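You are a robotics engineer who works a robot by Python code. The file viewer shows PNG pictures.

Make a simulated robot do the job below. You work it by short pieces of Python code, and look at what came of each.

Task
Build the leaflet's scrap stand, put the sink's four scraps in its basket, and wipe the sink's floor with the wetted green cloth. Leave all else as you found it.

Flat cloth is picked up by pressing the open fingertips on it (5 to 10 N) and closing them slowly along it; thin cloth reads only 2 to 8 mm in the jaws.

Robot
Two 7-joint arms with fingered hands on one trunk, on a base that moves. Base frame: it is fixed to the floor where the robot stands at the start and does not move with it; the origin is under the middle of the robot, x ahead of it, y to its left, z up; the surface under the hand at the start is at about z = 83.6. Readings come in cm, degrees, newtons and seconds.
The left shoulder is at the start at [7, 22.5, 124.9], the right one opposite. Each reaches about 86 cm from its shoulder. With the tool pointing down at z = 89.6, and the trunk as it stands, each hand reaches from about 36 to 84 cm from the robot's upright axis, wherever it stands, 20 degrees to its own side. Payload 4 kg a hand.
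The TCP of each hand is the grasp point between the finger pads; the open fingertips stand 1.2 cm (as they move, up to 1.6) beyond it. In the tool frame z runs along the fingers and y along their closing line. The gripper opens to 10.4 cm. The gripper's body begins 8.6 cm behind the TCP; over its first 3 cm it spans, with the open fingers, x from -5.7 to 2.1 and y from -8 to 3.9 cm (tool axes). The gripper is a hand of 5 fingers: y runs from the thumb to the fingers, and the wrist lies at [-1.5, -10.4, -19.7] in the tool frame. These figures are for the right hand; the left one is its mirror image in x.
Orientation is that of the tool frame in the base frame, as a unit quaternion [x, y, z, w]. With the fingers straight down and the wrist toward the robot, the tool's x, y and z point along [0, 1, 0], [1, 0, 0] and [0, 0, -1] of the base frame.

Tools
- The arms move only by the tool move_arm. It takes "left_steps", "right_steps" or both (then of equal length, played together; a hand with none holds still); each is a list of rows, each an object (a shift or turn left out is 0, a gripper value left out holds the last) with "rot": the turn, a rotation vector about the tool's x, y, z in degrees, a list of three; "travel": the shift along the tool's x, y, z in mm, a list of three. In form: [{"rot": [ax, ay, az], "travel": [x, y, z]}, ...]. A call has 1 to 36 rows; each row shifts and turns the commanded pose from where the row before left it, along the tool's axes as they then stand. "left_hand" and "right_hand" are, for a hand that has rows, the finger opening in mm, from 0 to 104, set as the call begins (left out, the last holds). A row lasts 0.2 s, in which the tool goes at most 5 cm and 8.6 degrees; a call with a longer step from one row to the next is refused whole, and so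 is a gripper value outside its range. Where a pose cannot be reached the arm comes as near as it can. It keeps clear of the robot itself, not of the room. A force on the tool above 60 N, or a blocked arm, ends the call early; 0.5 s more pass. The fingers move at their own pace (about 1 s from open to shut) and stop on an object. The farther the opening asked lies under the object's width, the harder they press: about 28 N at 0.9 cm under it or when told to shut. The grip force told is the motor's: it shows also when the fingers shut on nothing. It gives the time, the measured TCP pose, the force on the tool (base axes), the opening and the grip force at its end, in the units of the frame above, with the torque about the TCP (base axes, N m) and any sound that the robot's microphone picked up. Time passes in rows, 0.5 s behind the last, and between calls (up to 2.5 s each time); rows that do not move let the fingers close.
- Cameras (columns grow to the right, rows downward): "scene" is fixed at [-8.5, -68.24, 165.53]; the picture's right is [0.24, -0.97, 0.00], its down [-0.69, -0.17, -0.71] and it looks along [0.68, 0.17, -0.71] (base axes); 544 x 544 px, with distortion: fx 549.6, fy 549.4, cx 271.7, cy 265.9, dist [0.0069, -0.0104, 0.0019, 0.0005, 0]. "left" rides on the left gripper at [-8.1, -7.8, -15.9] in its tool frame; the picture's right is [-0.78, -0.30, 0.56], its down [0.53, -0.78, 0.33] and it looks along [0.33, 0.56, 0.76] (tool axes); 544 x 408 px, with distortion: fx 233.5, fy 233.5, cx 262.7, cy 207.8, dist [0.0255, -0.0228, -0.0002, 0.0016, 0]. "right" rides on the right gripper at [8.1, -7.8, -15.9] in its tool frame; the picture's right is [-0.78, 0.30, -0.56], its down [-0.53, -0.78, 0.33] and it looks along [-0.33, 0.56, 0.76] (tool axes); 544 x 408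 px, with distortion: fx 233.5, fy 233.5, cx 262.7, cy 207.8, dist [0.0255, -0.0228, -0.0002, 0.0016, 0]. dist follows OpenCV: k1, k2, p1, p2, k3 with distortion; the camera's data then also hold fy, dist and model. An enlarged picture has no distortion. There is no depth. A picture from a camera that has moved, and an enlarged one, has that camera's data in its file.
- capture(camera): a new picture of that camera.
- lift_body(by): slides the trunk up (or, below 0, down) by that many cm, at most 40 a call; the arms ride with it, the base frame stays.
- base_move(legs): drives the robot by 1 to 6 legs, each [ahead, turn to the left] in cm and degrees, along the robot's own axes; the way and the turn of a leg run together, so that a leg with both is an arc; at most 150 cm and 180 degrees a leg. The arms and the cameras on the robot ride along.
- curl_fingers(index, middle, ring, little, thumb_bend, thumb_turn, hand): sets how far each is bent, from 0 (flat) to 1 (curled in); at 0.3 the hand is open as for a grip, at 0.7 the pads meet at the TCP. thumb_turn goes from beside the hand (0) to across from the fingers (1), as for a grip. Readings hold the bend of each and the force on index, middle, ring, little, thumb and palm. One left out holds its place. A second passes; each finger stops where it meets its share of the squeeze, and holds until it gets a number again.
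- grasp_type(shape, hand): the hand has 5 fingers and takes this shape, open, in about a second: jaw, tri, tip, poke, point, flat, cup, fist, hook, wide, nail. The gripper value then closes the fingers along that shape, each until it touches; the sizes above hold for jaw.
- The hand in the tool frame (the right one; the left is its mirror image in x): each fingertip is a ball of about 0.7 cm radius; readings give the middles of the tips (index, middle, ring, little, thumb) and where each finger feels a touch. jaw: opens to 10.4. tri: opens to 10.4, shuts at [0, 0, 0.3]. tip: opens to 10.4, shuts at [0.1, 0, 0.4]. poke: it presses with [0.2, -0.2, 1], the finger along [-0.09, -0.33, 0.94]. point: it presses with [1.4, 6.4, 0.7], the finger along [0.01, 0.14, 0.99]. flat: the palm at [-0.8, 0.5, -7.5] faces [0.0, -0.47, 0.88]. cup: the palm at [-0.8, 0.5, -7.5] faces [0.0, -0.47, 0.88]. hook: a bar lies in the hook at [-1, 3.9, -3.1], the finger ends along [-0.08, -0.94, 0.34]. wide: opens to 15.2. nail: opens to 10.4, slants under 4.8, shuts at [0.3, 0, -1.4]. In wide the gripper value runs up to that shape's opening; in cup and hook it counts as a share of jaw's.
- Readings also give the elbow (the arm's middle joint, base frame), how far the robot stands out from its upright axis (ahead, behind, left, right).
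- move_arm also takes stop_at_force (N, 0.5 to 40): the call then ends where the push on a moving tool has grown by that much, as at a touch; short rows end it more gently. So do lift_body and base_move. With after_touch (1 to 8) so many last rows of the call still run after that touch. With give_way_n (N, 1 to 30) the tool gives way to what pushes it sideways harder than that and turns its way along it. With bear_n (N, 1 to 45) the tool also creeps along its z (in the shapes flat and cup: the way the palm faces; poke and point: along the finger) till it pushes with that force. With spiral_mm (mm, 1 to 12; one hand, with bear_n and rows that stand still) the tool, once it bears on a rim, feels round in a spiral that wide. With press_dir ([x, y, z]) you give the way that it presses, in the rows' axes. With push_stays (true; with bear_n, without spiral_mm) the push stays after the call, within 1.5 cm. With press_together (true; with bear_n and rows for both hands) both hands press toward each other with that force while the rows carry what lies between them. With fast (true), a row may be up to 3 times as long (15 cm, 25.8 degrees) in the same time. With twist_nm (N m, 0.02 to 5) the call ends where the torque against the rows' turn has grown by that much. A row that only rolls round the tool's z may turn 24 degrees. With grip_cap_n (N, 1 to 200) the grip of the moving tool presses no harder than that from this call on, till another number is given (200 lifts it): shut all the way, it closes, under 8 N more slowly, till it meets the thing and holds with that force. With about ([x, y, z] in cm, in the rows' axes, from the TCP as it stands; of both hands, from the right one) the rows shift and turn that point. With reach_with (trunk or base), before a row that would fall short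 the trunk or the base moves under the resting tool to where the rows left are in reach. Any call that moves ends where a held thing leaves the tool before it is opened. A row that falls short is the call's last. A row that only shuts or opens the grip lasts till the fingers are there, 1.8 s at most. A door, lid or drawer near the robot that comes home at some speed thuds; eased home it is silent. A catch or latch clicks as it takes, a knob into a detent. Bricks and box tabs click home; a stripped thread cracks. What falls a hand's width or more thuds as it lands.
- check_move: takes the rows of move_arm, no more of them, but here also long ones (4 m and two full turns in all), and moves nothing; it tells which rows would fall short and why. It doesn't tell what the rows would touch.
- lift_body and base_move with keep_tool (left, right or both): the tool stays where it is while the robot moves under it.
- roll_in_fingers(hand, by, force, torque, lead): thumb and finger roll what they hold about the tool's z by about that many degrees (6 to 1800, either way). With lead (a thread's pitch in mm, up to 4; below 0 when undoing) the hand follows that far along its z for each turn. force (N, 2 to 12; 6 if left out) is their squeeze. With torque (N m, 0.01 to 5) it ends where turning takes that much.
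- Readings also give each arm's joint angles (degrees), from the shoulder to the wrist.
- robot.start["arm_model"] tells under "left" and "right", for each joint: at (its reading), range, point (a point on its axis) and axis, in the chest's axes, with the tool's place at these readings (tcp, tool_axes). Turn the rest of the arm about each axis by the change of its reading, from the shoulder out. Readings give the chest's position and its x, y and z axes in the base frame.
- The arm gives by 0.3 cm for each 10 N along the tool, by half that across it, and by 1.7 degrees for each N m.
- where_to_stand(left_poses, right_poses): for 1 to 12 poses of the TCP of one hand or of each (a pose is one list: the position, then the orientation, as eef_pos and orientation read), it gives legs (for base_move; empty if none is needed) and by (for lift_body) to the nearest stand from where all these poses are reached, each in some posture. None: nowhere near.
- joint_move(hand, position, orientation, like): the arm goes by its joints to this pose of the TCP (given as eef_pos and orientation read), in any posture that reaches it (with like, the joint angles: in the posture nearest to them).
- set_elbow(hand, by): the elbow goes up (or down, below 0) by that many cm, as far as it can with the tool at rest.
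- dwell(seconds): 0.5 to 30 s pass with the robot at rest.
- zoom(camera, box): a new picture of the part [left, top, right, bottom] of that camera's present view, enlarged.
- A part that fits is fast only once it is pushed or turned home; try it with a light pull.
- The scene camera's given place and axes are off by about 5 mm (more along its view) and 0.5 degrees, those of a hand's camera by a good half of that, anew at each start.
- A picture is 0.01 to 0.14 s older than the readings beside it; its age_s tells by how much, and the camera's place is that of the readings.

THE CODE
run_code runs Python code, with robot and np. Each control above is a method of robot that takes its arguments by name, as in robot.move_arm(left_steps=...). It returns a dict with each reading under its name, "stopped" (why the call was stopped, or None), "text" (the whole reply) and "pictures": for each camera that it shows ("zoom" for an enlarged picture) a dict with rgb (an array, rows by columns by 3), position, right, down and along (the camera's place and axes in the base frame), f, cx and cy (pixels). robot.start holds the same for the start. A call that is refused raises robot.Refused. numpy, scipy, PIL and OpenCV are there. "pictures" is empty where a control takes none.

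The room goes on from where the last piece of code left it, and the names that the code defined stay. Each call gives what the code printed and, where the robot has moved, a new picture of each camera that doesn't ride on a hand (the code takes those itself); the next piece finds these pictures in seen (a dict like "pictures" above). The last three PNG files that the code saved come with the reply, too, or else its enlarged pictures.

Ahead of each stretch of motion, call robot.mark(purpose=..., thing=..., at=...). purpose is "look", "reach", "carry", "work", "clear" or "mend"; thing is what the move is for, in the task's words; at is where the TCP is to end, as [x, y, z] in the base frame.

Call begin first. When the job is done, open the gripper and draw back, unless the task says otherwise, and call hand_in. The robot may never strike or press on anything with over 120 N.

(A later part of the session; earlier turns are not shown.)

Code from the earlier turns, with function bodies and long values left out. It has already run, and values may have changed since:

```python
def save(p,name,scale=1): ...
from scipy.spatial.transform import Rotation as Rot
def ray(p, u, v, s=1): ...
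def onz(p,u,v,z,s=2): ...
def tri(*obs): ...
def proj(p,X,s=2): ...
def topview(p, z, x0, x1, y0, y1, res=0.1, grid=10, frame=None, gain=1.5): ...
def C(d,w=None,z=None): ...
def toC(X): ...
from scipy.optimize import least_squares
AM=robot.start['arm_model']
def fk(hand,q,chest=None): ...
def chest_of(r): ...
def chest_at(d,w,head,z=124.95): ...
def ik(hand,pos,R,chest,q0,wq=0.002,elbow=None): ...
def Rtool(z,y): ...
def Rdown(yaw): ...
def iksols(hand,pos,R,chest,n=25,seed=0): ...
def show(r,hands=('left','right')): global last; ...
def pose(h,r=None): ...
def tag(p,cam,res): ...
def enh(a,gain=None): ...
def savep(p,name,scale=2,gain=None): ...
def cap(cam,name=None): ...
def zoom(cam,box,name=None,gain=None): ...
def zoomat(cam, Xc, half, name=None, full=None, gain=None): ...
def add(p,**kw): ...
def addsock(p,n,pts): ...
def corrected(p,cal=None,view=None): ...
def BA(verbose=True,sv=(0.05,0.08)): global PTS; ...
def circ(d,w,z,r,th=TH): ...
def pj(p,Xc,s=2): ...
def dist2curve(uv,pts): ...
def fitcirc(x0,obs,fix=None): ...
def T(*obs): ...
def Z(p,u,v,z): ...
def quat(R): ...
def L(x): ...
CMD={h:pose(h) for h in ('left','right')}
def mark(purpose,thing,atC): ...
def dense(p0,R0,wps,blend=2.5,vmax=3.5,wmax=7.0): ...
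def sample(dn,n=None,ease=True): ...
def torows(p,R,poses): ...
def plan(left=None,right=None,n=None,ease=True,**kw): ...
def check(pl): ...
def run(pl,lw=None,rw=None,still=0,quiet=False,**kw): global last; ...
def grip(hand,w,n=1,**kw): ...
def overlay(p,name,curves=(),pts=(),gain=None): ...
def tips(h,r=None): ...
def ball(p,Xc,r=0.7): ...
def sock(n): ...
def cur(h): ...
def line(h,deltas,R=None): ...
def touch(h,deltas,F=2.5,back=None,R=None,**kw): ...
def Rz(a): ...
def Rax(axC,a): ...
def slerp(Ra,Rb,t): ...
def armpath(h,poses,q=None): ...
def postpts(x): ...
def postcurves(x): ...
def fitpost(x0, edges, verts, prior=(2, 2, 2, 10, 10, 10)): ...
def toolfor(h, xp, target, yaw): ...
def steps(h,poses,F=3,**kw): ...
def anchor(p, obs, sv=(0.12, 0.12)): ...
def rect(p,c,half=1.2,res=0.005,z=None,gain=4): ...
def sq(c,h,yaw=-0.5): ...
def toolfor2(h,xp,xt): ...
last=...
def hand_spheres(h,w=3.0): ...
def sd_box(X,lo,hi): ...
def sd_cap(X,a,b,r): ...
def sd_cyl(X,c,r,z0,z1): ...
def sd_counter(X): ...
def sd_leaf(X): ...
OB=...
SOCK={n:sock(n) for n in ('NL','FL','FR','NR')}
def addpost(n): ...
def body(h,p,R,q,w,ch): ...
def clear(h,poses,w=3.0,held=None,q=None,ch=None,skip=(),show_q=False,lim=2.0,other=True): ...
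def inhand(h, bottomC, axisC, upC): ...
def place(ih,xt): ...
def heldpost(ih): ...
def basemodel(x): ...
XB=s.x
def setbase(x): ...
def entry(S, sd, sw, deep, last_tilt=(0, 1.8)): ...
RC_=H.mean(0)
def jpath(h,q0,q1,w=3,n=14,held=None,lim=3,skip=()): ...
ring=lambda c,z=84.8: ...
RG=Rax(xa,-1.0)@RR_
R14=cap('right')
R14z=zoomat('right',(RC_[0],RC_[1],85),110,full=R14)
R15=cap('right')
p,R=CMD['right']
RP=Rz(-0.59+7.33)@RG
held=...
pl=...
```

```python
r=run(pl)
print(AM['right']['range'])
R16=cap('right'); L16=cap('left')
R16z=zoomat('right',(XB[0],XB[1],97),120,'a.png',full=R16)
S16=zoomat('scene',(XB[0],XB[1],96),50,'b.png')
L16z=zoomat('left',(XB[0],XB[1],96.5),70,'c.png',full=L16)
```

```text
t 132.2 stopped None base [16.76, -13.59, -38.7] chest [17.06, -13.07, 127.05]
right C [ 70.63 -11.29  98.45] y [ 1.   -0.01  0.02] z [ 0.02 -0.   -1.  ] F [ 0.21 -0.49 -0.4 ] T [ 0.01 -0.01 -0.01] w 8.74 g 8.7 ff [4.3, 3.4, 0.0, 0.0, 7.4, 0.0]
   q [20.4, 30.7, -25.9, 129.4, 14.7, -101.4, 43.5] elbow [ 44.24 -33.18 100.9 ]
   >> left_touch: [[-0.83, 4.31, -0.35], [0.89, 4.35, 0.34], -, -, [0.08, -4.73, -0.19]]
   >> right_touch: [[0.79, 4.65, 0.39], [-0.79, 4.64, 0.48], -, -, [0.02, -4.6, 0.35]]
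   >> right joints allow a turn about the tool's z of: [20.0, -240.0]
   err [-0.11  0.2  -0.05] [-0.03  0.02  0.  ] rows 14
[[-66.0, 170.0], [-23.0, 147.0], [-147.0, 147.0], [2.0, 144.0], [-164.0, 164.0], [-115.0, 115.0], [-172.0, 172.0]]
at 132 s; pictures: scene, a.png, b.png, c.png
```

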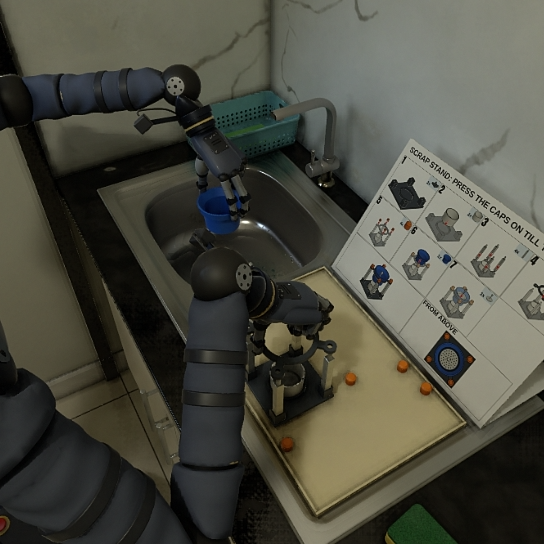

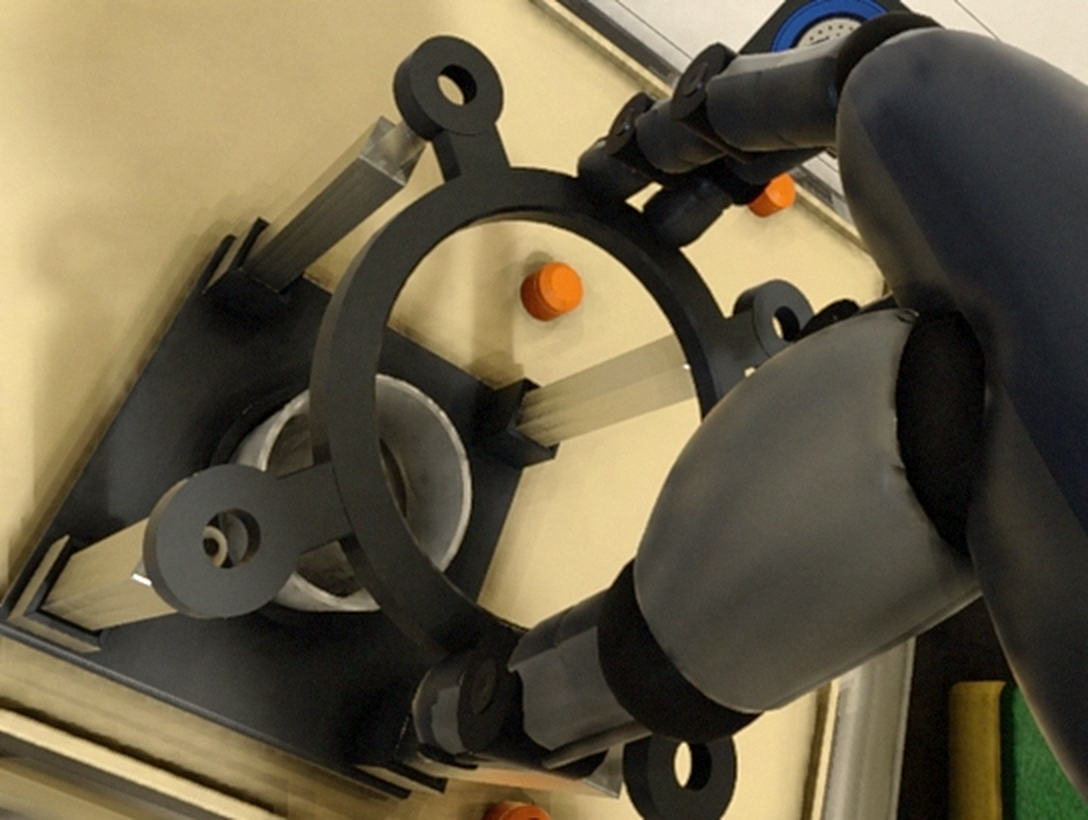

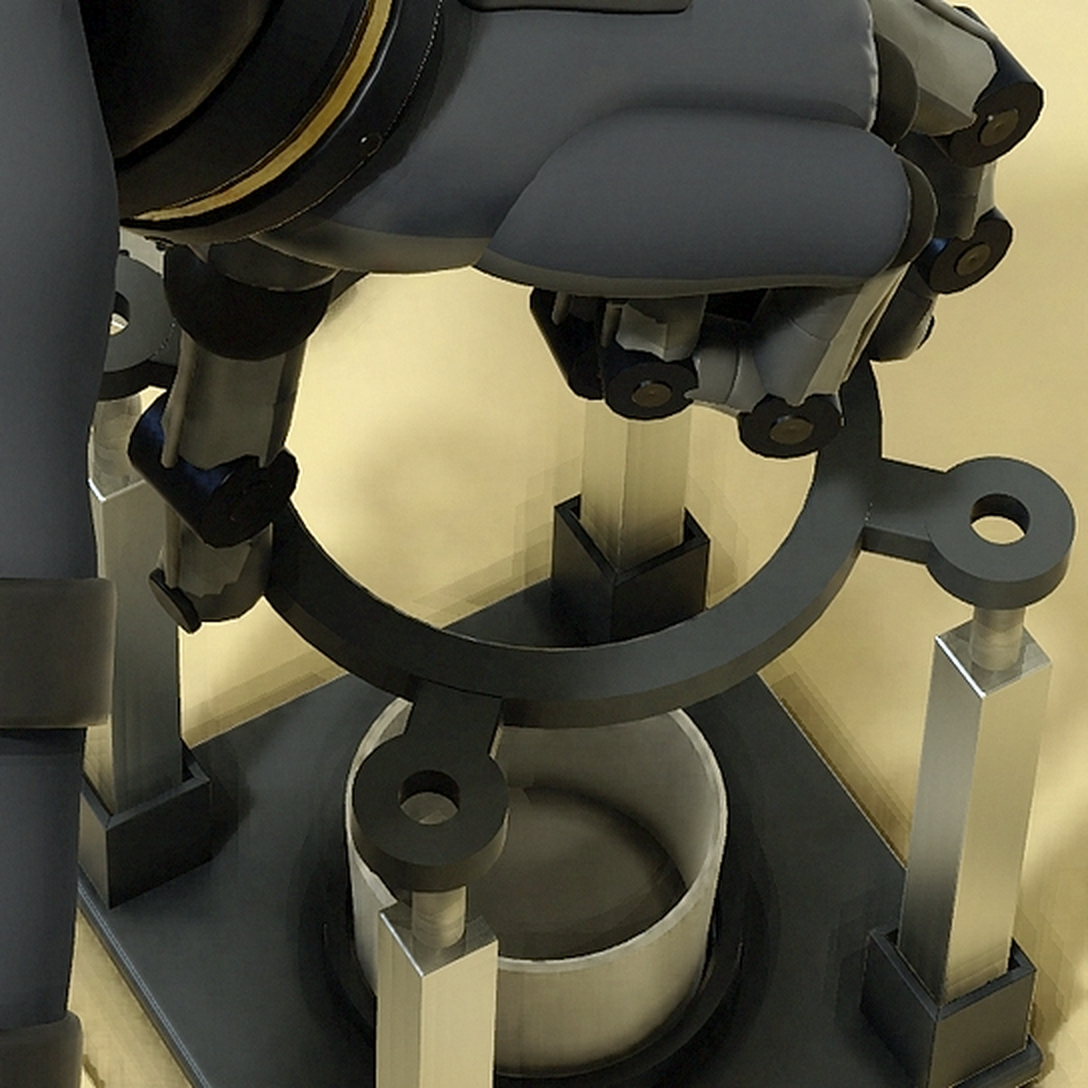

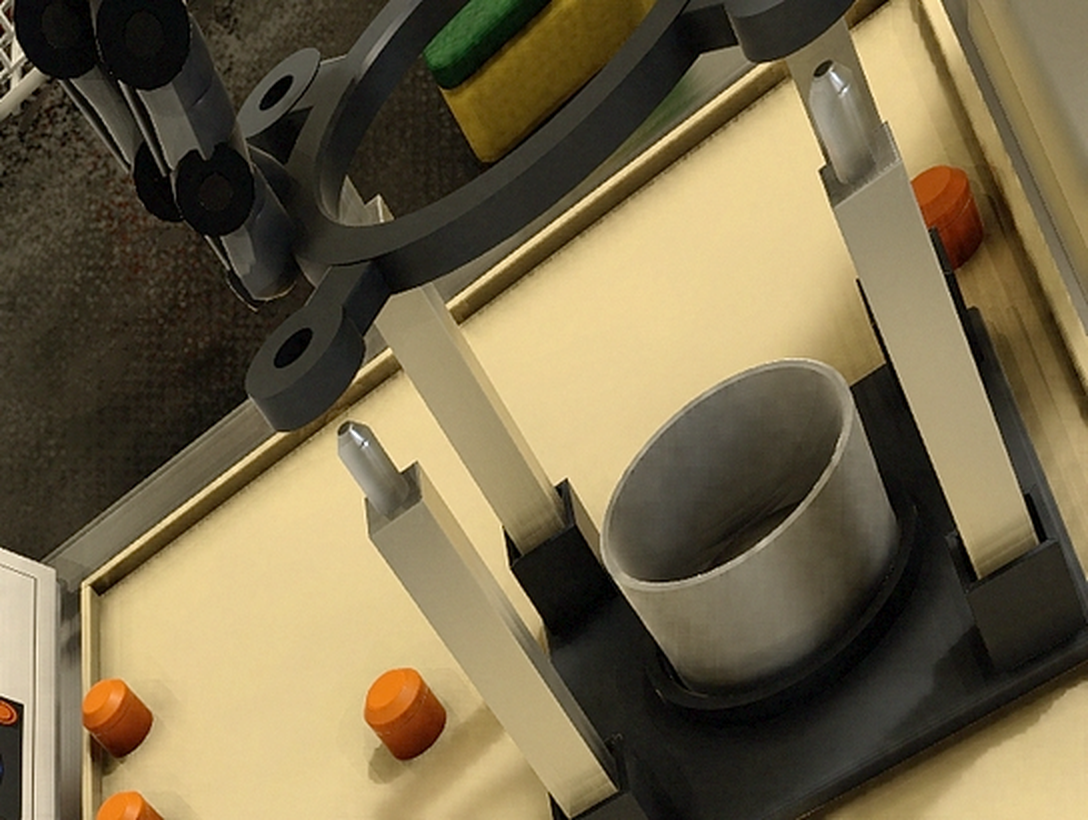

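```python
sg={'NL':(-1,1),'FL':(1,1),'FR':(1,-1),'NR':(-1,-1)}
def ringpts(x,dz=0,a=4.61):
    R=Rot.from_rotvec(np.radians(x[3:6])).as_matrix()
    return {k:x[:3]+R@np.array([a*s[0],a*s[1],dz]) for k,s in sg.items()}
def postpt(k,off,a,b,z):
    c,s=np.cos(np.radians(-0.59)),np.sin(np.radians(-0.59))
    f=(z-85)/11.5
    return np.array([SOCK[k][0]+off[k][0]*f+a*c-b*s,SOCK[k][1]+off[k][1]*f+a*s+b*c,z])
HP=0.7
for p,n in ((R16z,'a.png'),(S16,'b.png'),(L16z,'c.png')):
    off={k:(0,0) for k in sg}
    cur_=[np.array([postpt(k,off,a*HP,b*HP,94.88) for a,b in ((1,1),(1,-1),(-1,-1),(-1,1),(1,1))]) for k in sg]
    x=np.array([70.68,-11.33,97.9,0,0,-0.59])
    overlay(p,n,cur_+[circ(*v,0.41) for v in ringpts(x).values()],[postpt(k,off,0,0,96.55) for k in sg])
```

```text
at 132 s; pictures: a.png, b.png, c.png
```

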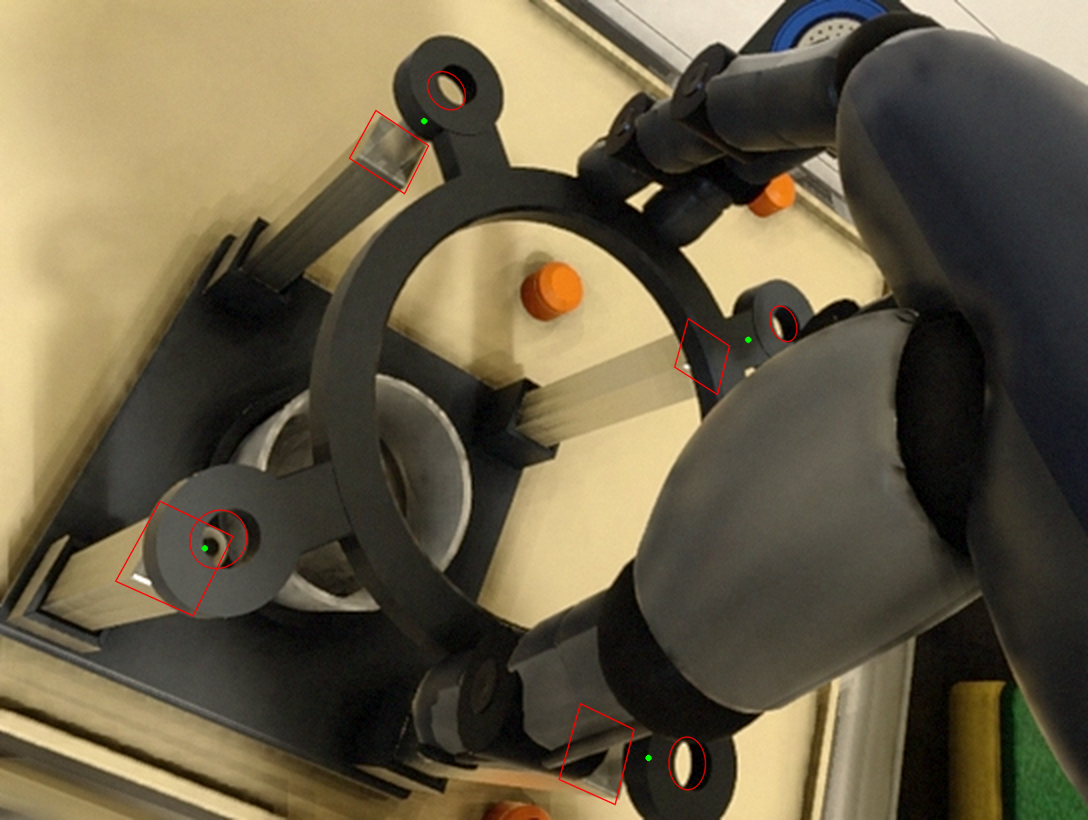

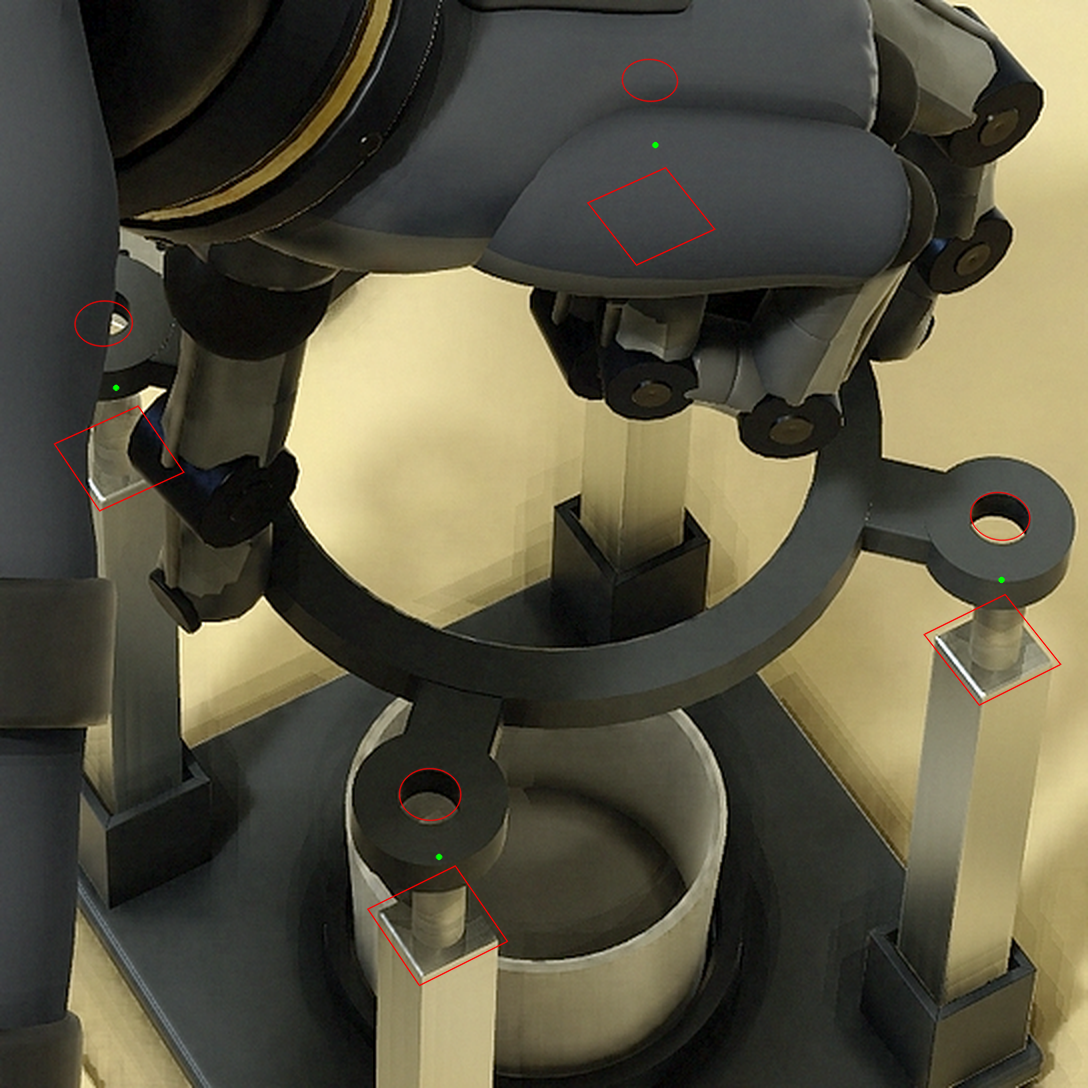

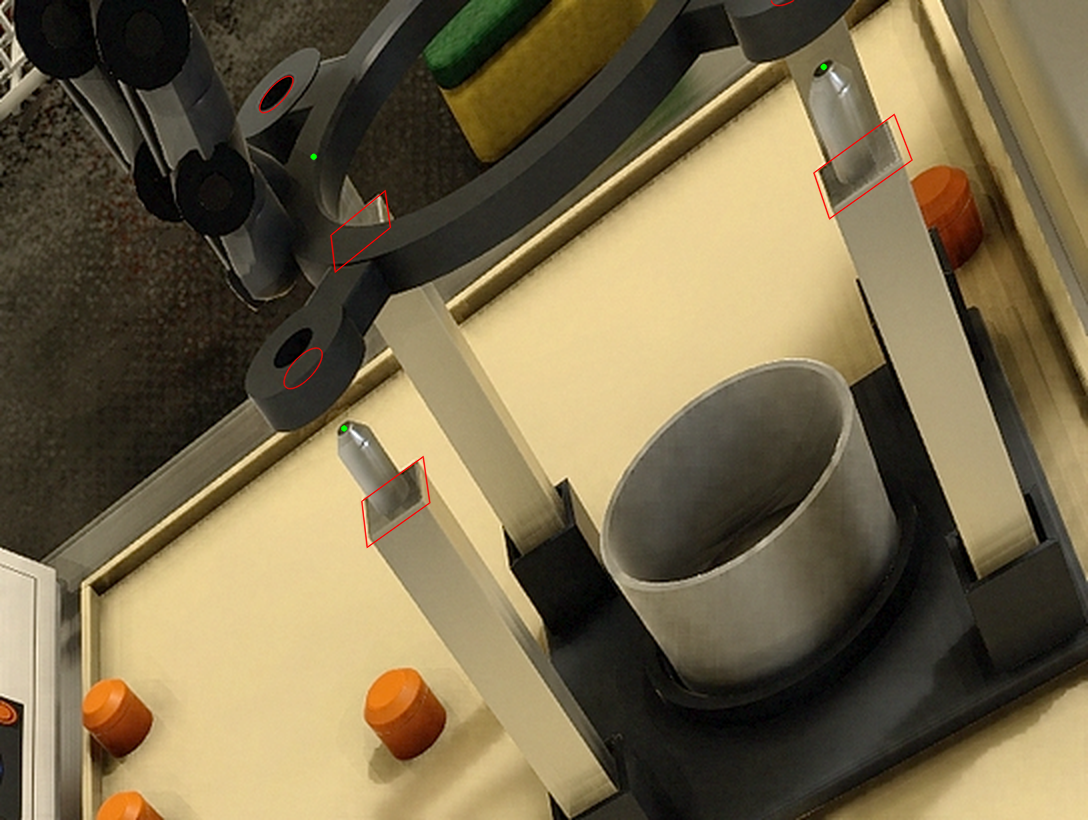

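```python
off={k:(0,0) for k in sg}; HP=0.6
anchor(R16z,[(postpt('NL',off,0,0,96.55),(213,546)),(postpt('FL',off,HP,HP,94.88),(381,118)),(postpt('FL',off,-HP,HP,94.88),(360,155)),(postpt('FL',off,-HP,-HP,94.88),(405,184)),(postpt('NR',off,-HP,-HP,94.88),(616,796))])
def fitring(obs,x0):
    def f(x):
        P=ringpts(x); return np.concatenate([(pj(p,P[k])[0]-np.array(uv))*wt for p,k,uv,wt in obs])
    s=least_squares(f,x0); print(s.x,s.fun.round(1)); return s.x
xr=fitring([(R16z,'FL',(457,85),1),(R16z,'FR',(786,324),1),(R16z,'NL',(232,539),1),(R16z,'NR',(693,764),1),(S16,'FR',(999,519),1),(S16,'NR',(429,797),1),(S16,'NL',(102,312),.5),(L16z,'FL',(293,347),1),(L16z,'FR',(276,92),1)],x)
print({k:v-np.r_[SOCK[k][:2],96.55] for k,v in ringpts(xr).items()})
print(cur('right'),toC(pose('right')[0]))
```

```text
anchor right132.2 [ 0.01  0.09 -0.03 -0.02 -0.   -0.01] [-2.  0.  1. -3. -1.  1.  1.  3.  1. -1.]
[ 70.63 -11.36  98.07   2.12  -0.05  -0.46] [ 2.  -0.1  0.7  0.1  1.2  0.4 -0.3 -0.4 -0.8 -1.4 -0.3  0.3 -0.8 -0.   0.5  1.2  1.2  0.3]
{'NL': array([-0.13,  0.13,  1.69]), 'FL': array([-0.11,  0.15,  1.69]), 'FR': array([-0.09,  0.13,  1.35]), 'NR': array([-0.11,  0.11,  1.34])}
[ 70.74 -11.49  98.5 ] [ 70.63 -11.29  98.45]
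at 132 s; pictures: none, as the robot has not moved
```

```python
ps=[toolfor2('right',xr,[XB[0],XB[1],z,0,0,-0.59]) for z in (97.6,97.25,96.95,96.6,96.2,95.85,95.55,95.3)]
print([toC(p).round(2) for p,_ in ps])
r=steps('right',ps,F=3)
R17=cap('right'); L17=cap('left')
R17z=zoomat('right',(XB[0],XB[1],95.5),120,'a.png',full=R17)
S17=zoomat('scene',(XB[0],XB[1],95),50,'b.png')
L17z=zoomat('left',(XB[0],XB[1],96.5),70,'c.png',full=L17)
```

```text
[array([ 70.85, -11.6 ,  98.04]), array([ 70.85, -11.6 ,  97.69]), array([ 70.85, -11.6 ,  97.39]), array([ 70.85, -11.6 ,  97.04]), array([ 70.85, -11.6 ,  96.64]), array([ 70.85, -11.6 ,  96.29]), array([ 70.85, -11.6 ,  95.99]), array([ 70.85, -11.6 ,  95.74])]
t 134.5 stopped stopped in row 8 (right hand): the force on the tool changed by as much as was asked; the commanded pose now lies on the row's line, as far along as the tool got base [16.76, -13.59, -38.7] chest [17.07, -13.03, 127.05]
right C [ 70.71 -11.55  96.05] y [ 1.   -0.01  0.02] z [ 0.02 -0.04 -1.  ] F [-0.57 -0.14  1.1 ] T [-0.04  0.08 -0.01] w 8.89 g 8.0 ff [3.9, 3.2, 0.1, 0.0, 6.9, 0.1]
   q [18.9, 31.7, -28.8, 127.4, 11.7, -98.2, 44.2] elbow [ 43.27 -33.68 100.3 ]
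   >> left_touch: [[-0.78, 4.5, -0.28], [0.91, 4.39, 0.31], -, -, [0.16, -4.66, -0.18]]
   >> right_touch: [[0.77, 4.6, 0.39], [-0.89, 4.59, 0.54], -, -, [-0.05, -4.65, 0.31]]
   >> right joints allow a turn about the tool's z of: [30.0, -240.0]
   >> stopped in row 8 (right hand): the force on the tool changed by as much as was asked; the commanded pose now lies on the row's line, as far along as the tool got
   cmd [ 70.85 -11.6   96.05]
at 134 s; pictures: scene, a.png, b.png, c.png
```

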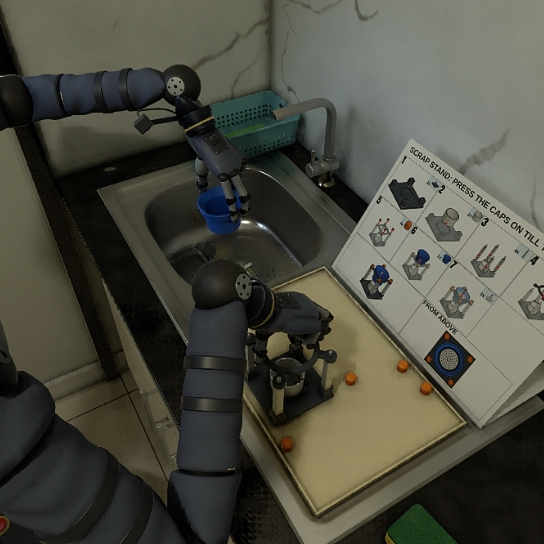

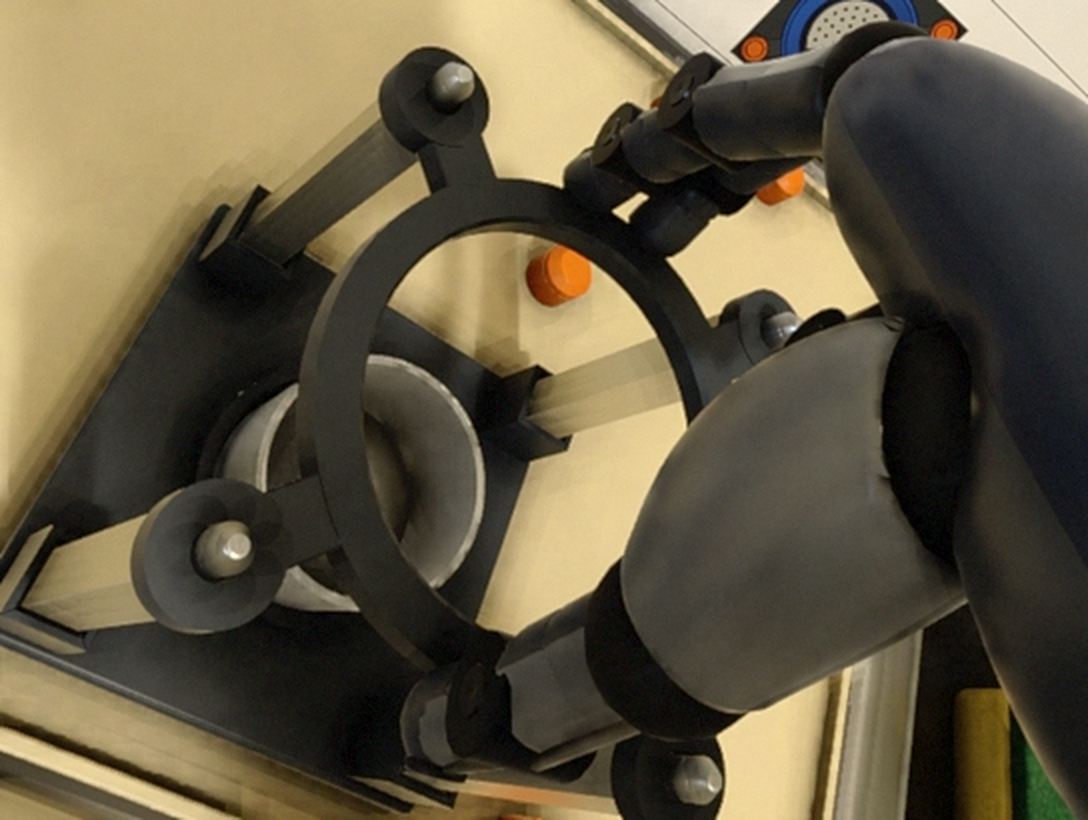

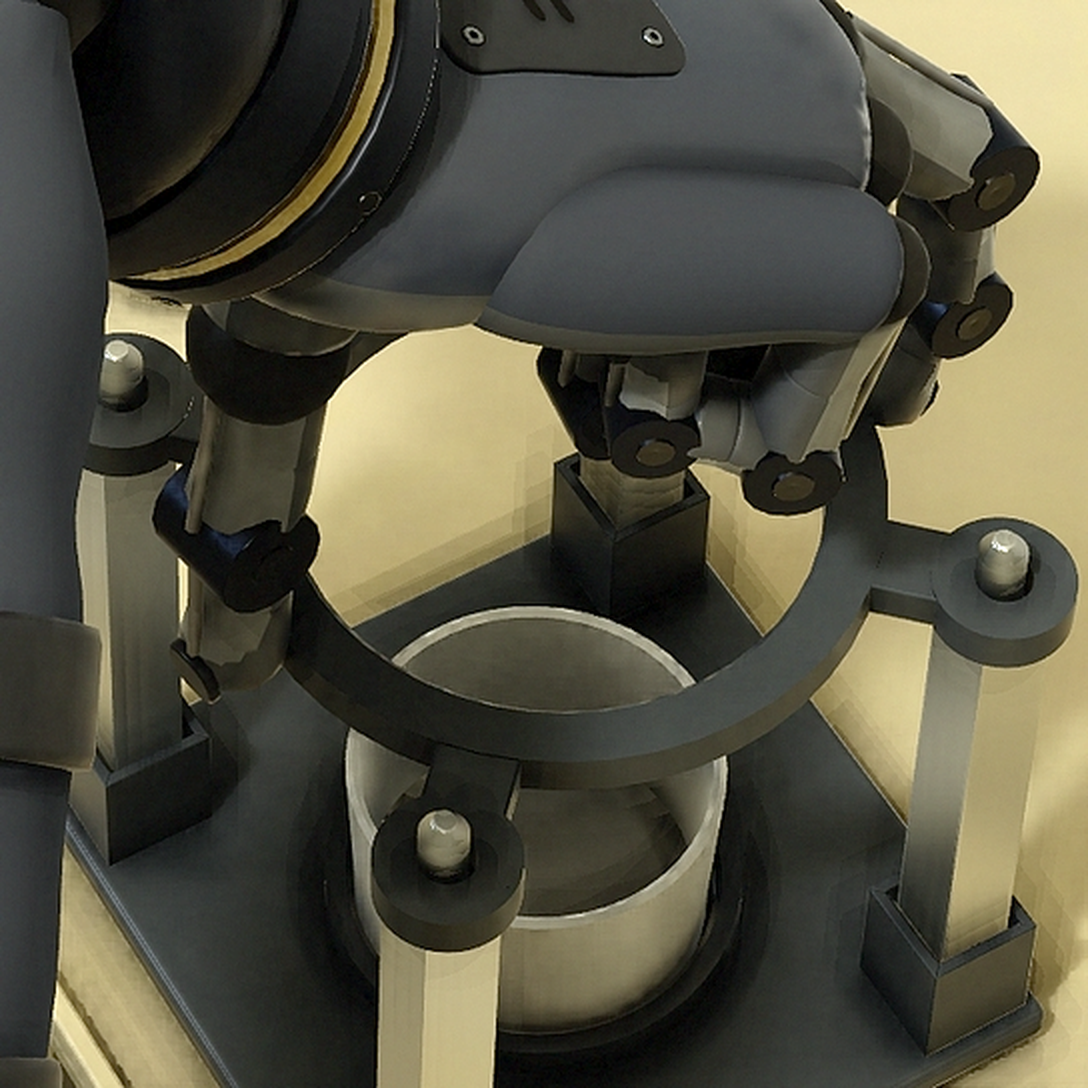

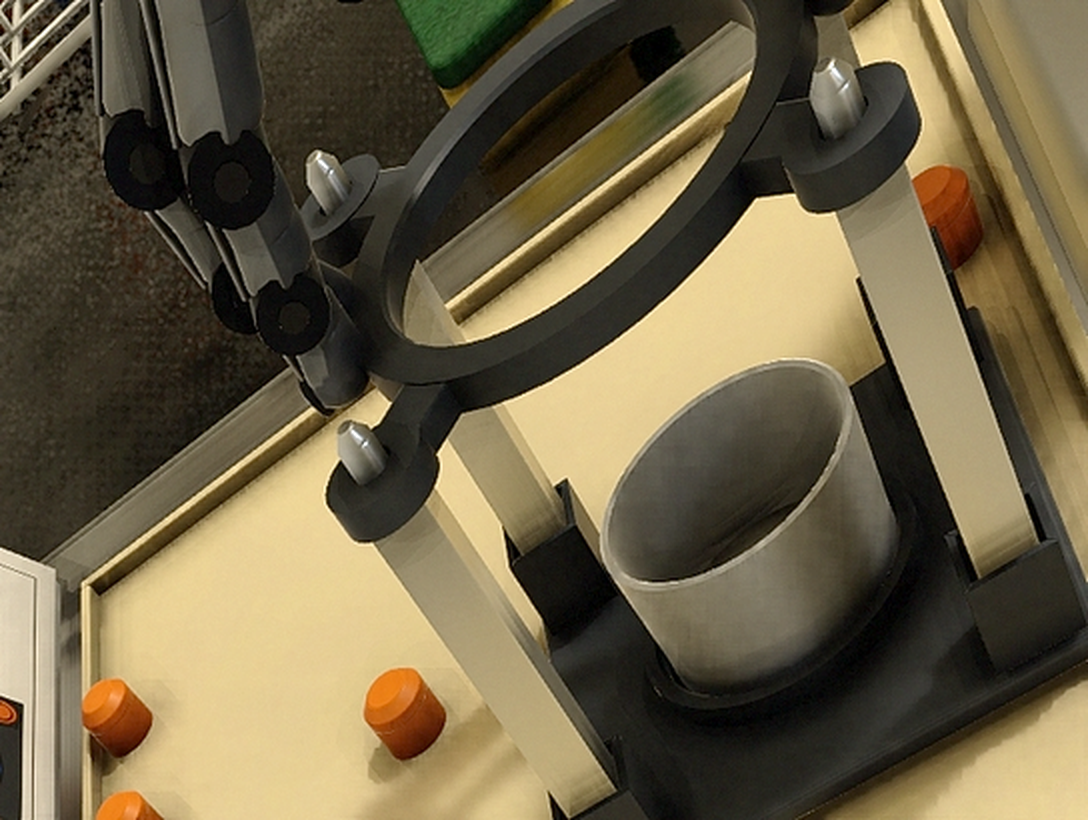

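```python
S18a=zoomat('scene',(89,-21,85),30,'a.png')
S18b=zoomat('scene',(65,-20.7,85),20,'b.png')
L18=zoomat('left',(85,-19,85),45,'c.png',full=L17)
```

```text
at 134 s; pictures: a.png, b.png, c.png
```

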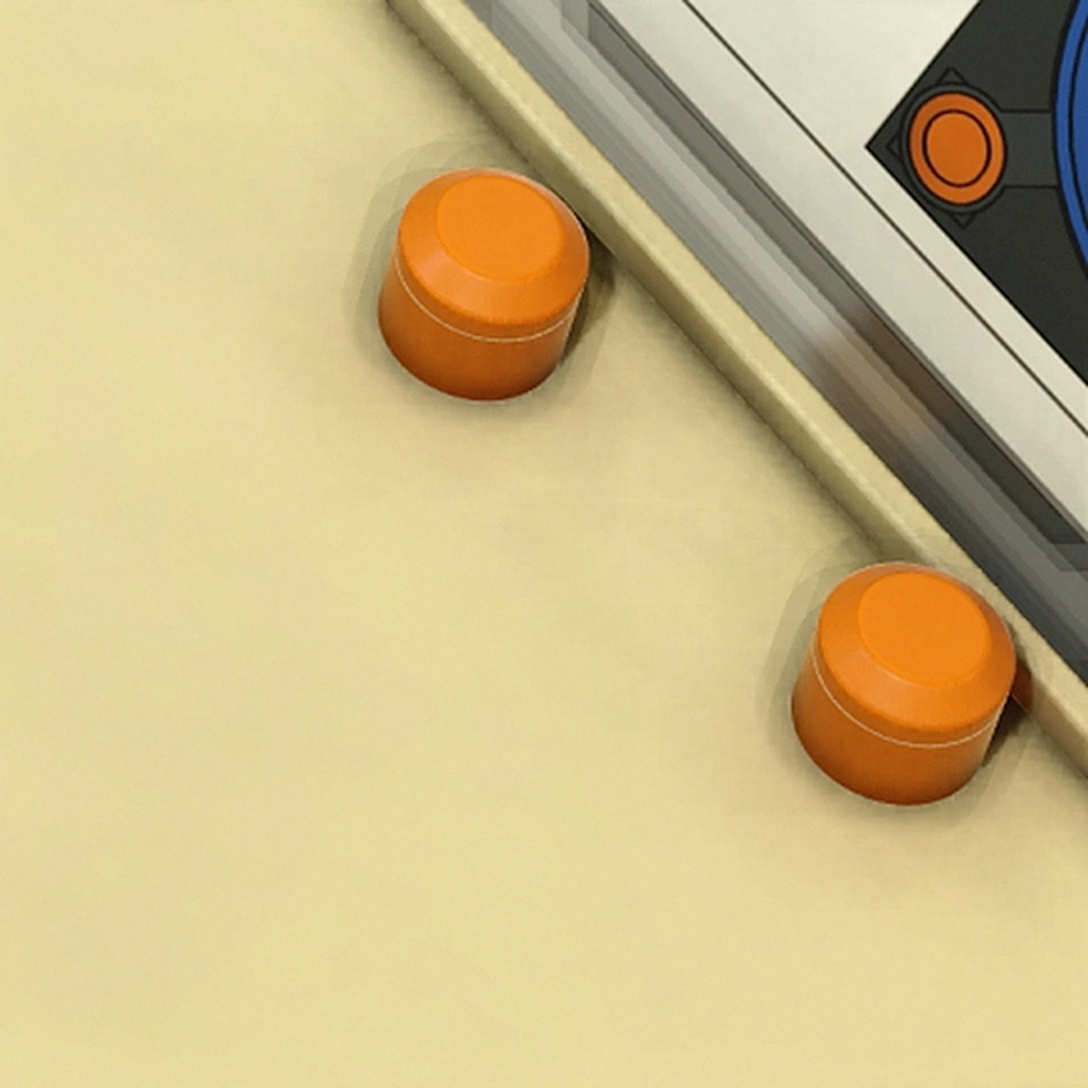

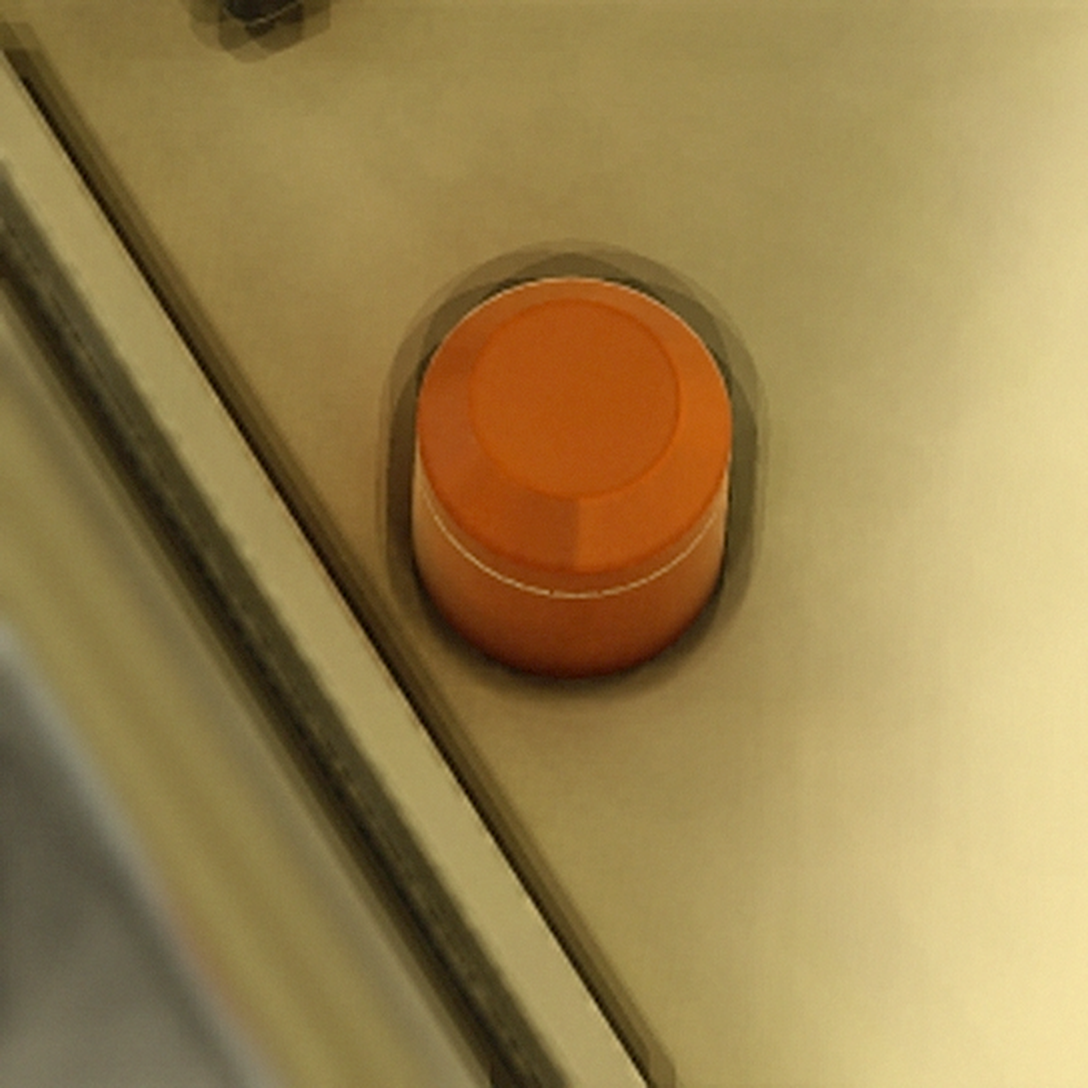

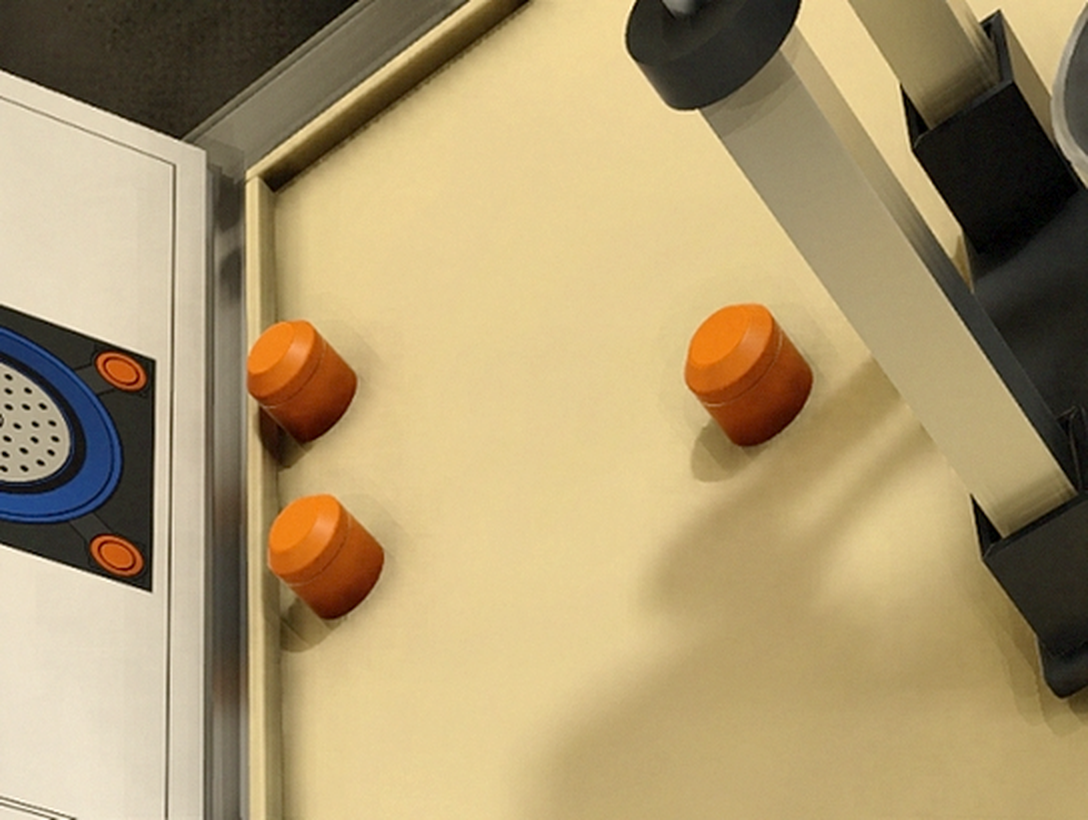

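```python
print('cap3',T((S18a,501,227),(L18,298,521)),'cap4',T((S18a,925,627),(L18,275,346)))
c2=Z(L18,721,336,85.85); print('cap2',c2)
c1=Z(S18b,575,399,85.85); print('cap1',c1)
print(fitcirc([65,-20.7,84.15,0.9],[(S18b,[(415,560),(450,628),(510,667),(570,678),(640,663),(690,626),(722,565)])],fix={2:84.15}))
print(fitcirc([65,-20.7,85.5,0.9],[(S18b,[(419,425),(440,500),(500,553),(577,572),(660,550),(712,497),(731,425),(700,337),(575,277),(460,328)])],fix={0:c1[0],1:c1[1]}))
print(fitcirc([65,-20.7,85.85,0.6],[(S18b,[(470,398),(575,299),(680,399),(577,498)])],fix={2:85.85}))
print('rim far inner-top',Z(S18a,620,225,84.65),Z(S18a,860,470,84.65),'floor edge',Z(S18a,620,268,84.15),Z(S18a,860,532,84.15),Z(L18,277,195,84.15),Z(L18,282,800,84.15))
print('rim near',Z(S18b,310,545,84.65),Z(S18b,330,545,84.15))
print('leaflet',Z(L18,207,300,84.2),Z(L18,204,700,84.2))
ch=chest_of(last)
q0=np.array(last['right_joint angles'])
for nm,P in (('cap1',(65,-20.7,85.7)),('cap2',(80.7,-16.1,85.7)),('cap3',(90,-18.6,85.7)),('cap4',(90.55,-24,85.7)),('NL',(66.2,-6.85,98.5)),('NR',(66.1,-16,98.5)),('FL',(75.4,-6.9,98.5)),('FR',(75.3,-16.1,98.5))):
    for yaw in (-90,-60,-30,0,30,60,90):
        q=q0.copy()
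        for t in np.linspace(0,1,8)[1:]:
            q,ep,er=ik('right',CMD['right'][0]*(1-t)+C(P)*t,Rdown(yaw*t),ch,q,wq=0.01)
        print(nm,yaw,q.round(0),round(ep,1),round(er,1))
```

```text
cap3 (array([ 90.08, -18.71,  85.73]), [0.01, 0.01]) cap4 (array([ 90.57, -24.15,  85.71]), [0.02, 0.02])
cap2 [ 80.64 -15.92  85.85]
cap1 [ 64.95 -20.84  85.85]
(array([ 64.98, -20.79,  84.15,   0.91]), np.float64(1.1955230787404458))
(array([ 64.96, -20.85,  85.55,   0.89]), np.float64(3.234121655246709))
(array([ 64.95, -20.84,  85.85,   0.6 ]), np.float64(0.7593009347902561))
rim far inner-top [ 91.77 -18.79  84.65] [ 91.89 -22.11  84.65] floor edge [ 91.74 -18.96  84.15] [ 91.73 -22.44  84.15] [ 91.73 -31.78  84.15] [ 91.97 -14.05  84.15]
rim near [ 63.52 -20.33  84.65] [ 63.75 -20.17  84.15]
leaflet [ 93.74 -29.96  84.2 ] [ 93.89 -17.96  84.2 ]
cap1 -90 [   4.   -5.   -5.  110.  -46. -115.   82.] 0.0 0.0
cap1 -60 [   1.   22.  -22.  120.  -17. -111.   84.] 0.0 0.0
cap1 -30 [ -5.  34. -21. 126.  -5. -91.  67.] 0.0 0.0
cap1 0 [-11.  46. -16. 127.  13. -69.  46.] 0.0 0.0
cap1 30 [-10.  59. -17. 121.  40. -49.  16.] 0.0 0.0
cap1 60 [ -2.  62. -20. 112.  74. -49. -32.] 0.0 0.0
cap1 90 [  9.  55. -22. 102.  88. -71. -68.] 0.0 0.0
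cap2 -90 [  34.    4.  -20.   70.  -22. -114.  103.] 0.0 0.0
cap2 -60 [  27.   13.  -26.   86.  -15. -103.   82.] 0.0 0.0
cap2 -30 [ 22.  22. -27.  95.  -3. -88.  61.] 0.0 0.0
cap2 0 [ 20.  32. -27.  98.  16. -71.  36.] 0.0 0.0
cap2 30 [ 23.  38. -28.  93.  44. -59.   0.] 0.0 0.0
cap2 60 [ 29.  38. -28.  81.  69. -65. -42.] 0.0 0.0
cap2 90 [ 39.  33. -31.  64.  79. -82. -77.] 0.0 0.0
cap3 -90 [ 55.   2. -21.  33. -17. -96. 105.] 0.0 0.1
cap3 -60 [ 42.  11. -25.  59. -12. -90.  80.] 0.0 0.0
cap3 -30 [ 36.  19. -27.  72.   0. -77.  56.] 0.0 0.0
cap3 0 [ 34.  27. -27.  75.  22. -63.  25.] 0.0 0.0
cap3 30 [ 38.  31. -27.  67.  50. -57. -17.] 0.0 0.0
cap3 60 [ 47.  27. -27.  48.  69. -68. -61.] 0.0 0.1
cap3 90 [  66.   18.  -30.   10.   73.  -80. -105.] 0.5 1.7
cap4 -90 [ 54.   7. -20.  34. -16. -94. 101.] 0.0 0.1
cap4 -60 [ 42.  16. -23.  60. -10. -87.  77.] 0.0 0.0
cap4 -30 [ 35.  24. -23.  71.   4. -73.  51.] 0.0 0.0
cap4 0 [ 34.  31. -24.  72.  27. -60.  19.] 0.0 0.0
cap4 30 [ 38.  33. -24.  62.  55. -57. -26.] 0.0 0.0
cap4 60 [ 50.  29. -24.  39.  71. -70. -70.] 0.0 0.1
cap4 90 [  66.   22.  -28.    8.   72.  -81. -109.] 1.2 3.9
NL -90 [   9.  -23.  -17.  114.  -69. -115.   75.] 2.6 12.0
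NL -60 [  11.  -23.  -19.  118.  -64. -115.   49.] 0.0 0.2
NL -30 [  11.   -7.  -23.  129.  -38. -115.   36.] 0.0 0.0
NL 0 [  21.   26.  -34.  135.    9. -109.   48.] 0.0 0.0
NL 30 [ 20.  36. -28. 133.  33. -91.  26.] 0.0 0.0
NL 60 [ 24.  42. -27. 126.  58. -81.  -4.] 0.0 0.0
NL 90 [ 31.  40. -29. 115.  78. -87. -37.] 0.0 0.0
NR -90 [  15.  -23.   -2.  118.  -72. -115.   60.] 1.0 4.0
NR -60 [  11.  -14.   -8.  127.  -55. -115.   40.] 0.0 0.0
NR -30 [  35.   48.  -49.  136.   22. -115.   91.] 0.0 0.2
NR 0 [ 10.  40. -17. 139.  22. -99.  44.] 0.0 0.0
NR 30 [  7.  51. -11. 134.  47. -79.  19.] 0.0 0.0
NR 60 [ 11.  55. -12. 125.  72. -74. -16.] 0.0 0.0
NR 90 [ 22.  52. -17. 113.  88. -87. -48.] 0.0 0.0
FL -90 [  29.  -23.   -5.   91.  -63. -115.   78.] 1.9 7.2
FL -60 [  26.  -17.  -13.  101.  -52. -115.   56.] 0.0 0.0
FL -30 [  28.    7.  -28.  112.  -15. -115.   53.] 0.0 0.1
FL 0 [  30.   24.  -31.  117.   13. -101.   43.] 0.0 0.0
FL 30 [ 30.  32. -28. 115.  37. -86.  17.] 0.0 0.0
FL 60 [ 34.  35. -28. 106.  60. -81. -15.] 0.0 0.0
FL 90 [ 41.  33. -30.  93.  77. -90. -48.] 0.0 0.0
FR -90 [  32.  -22.    7.   96.  -68. -115.   65.] 0.0 0.0
FR -60 [  25.   -7.   -7.  109.  -44. -115.   49.] 0.0 0.0
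FR -30 [  27.   26.  -24.  118.    3. -112.   58.] 0.0 0.0
FR 0 [ 23.  36. -20. 121.  23. -94.  38.] 0.0 0.0
FR 30 [ 23.  44. -18. 116.  48. -80.   9.] 0.0 0.0
FR 60 [ 28.  45. -19. 105.  71. -80. -25.] 0.0 0.0
FR 90 [ 37.  42. -23.  92.  84. -93. -57.] 0.0 0.0
at 134 s; pictures: none, as the robot has not moved
```

```python
CAPS={1:np.array([64.96,-20.82]),2:np.array([80.7,-16.05]),3:np.array([90.08,-18.71]),4:np.array([90.57,-24.15])}
def dring(X):
    r=np.hypot(X[:,0]-XB[0],X[:,1]-XB[1]); d=np.hypot(np.maximum(np.abs(r-4.35)-0.47,0),np.maximum(np.abs(X[:,2]-95.18)-0.3,0))
    for k in SOCK:
        r=np.hypot(X[:,0]-SOCK[k][0],X[:,1]-SOCK[k][1]); d=np.minimum(d,np.hypot(np.maximum(r-1.1,0),np.maximum(np.abs(X[:,2]-96.0)-1.15,0)))
    return d
OB['ring']=dring
p0,R0=CMD['right']
R1_=Rdown(-5)
y1=toC(R1_[:,1])
G1=np.r_[CAPS[1],0]-0.12*y1
sv=dict(CMD)
CMD['right']=(p0+np.array([0,0,2.5]),R0)
plb=plan(right=[((69.8,-13.5,100),slerp(R0,R1_,0.3)),((66,-20,99.6),slerp(R0,R1_,0.8)),((64.9,-21.6,96),R1_),((G1[0],G1[1]-0.4,91),R1_),((G1[0],G1[1],87.6),R1_)],n=12)
clear('right',plb['right']+[(C(G1[0],G1[1],85.9),R1_)],w=2.8,show_q=4,lim=2.5)
CMD.update(sv)
```

```text
0 [ 70.6 -12.1  98.9] [  22.   32.  -27.  130.   15. -103.   44.] 0.0 0.0 elb [ 45. -34. 101.]
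4 [ 66.4 -19.3  99.5] [   8.   42.  -11.  139.   24. -100.   44.] 0.0 0.0 elb [ 38. -40. 103.]
8 [ 64.9 -21.3  92. ] [ -9.  42.  -8. 135.  16. -84.  44.] 0.0 0.0 elb [ 31. -41. 102.]
12 [ 64.8 -20.8  85.9] [-13.  39. -12. 128.   9. -74.  44.] 0.0 0.0 elb [ 29. -39. 101.]
clearances<2.5: {('ring', 'tip'): (1.5, 3), ('postNR', 'tip'): (2.1, 2), ('ring', 'fing'): (2.4, 10), ('ring', 'palm'): (1.5, 11), ('postNR', 'palm'): (1.8, 12), ('counter', 'tip'): (0.7, 12), ('sockets', 'tip'): (2.4, 11), ('counter', 'fing'): (2.3, 12), ('counter', 'thumb'): (2.4, 12), ('sockets', 'fing'): (2.4, 12)}
at 134 s; pictures: none, as the robot has not moved
```

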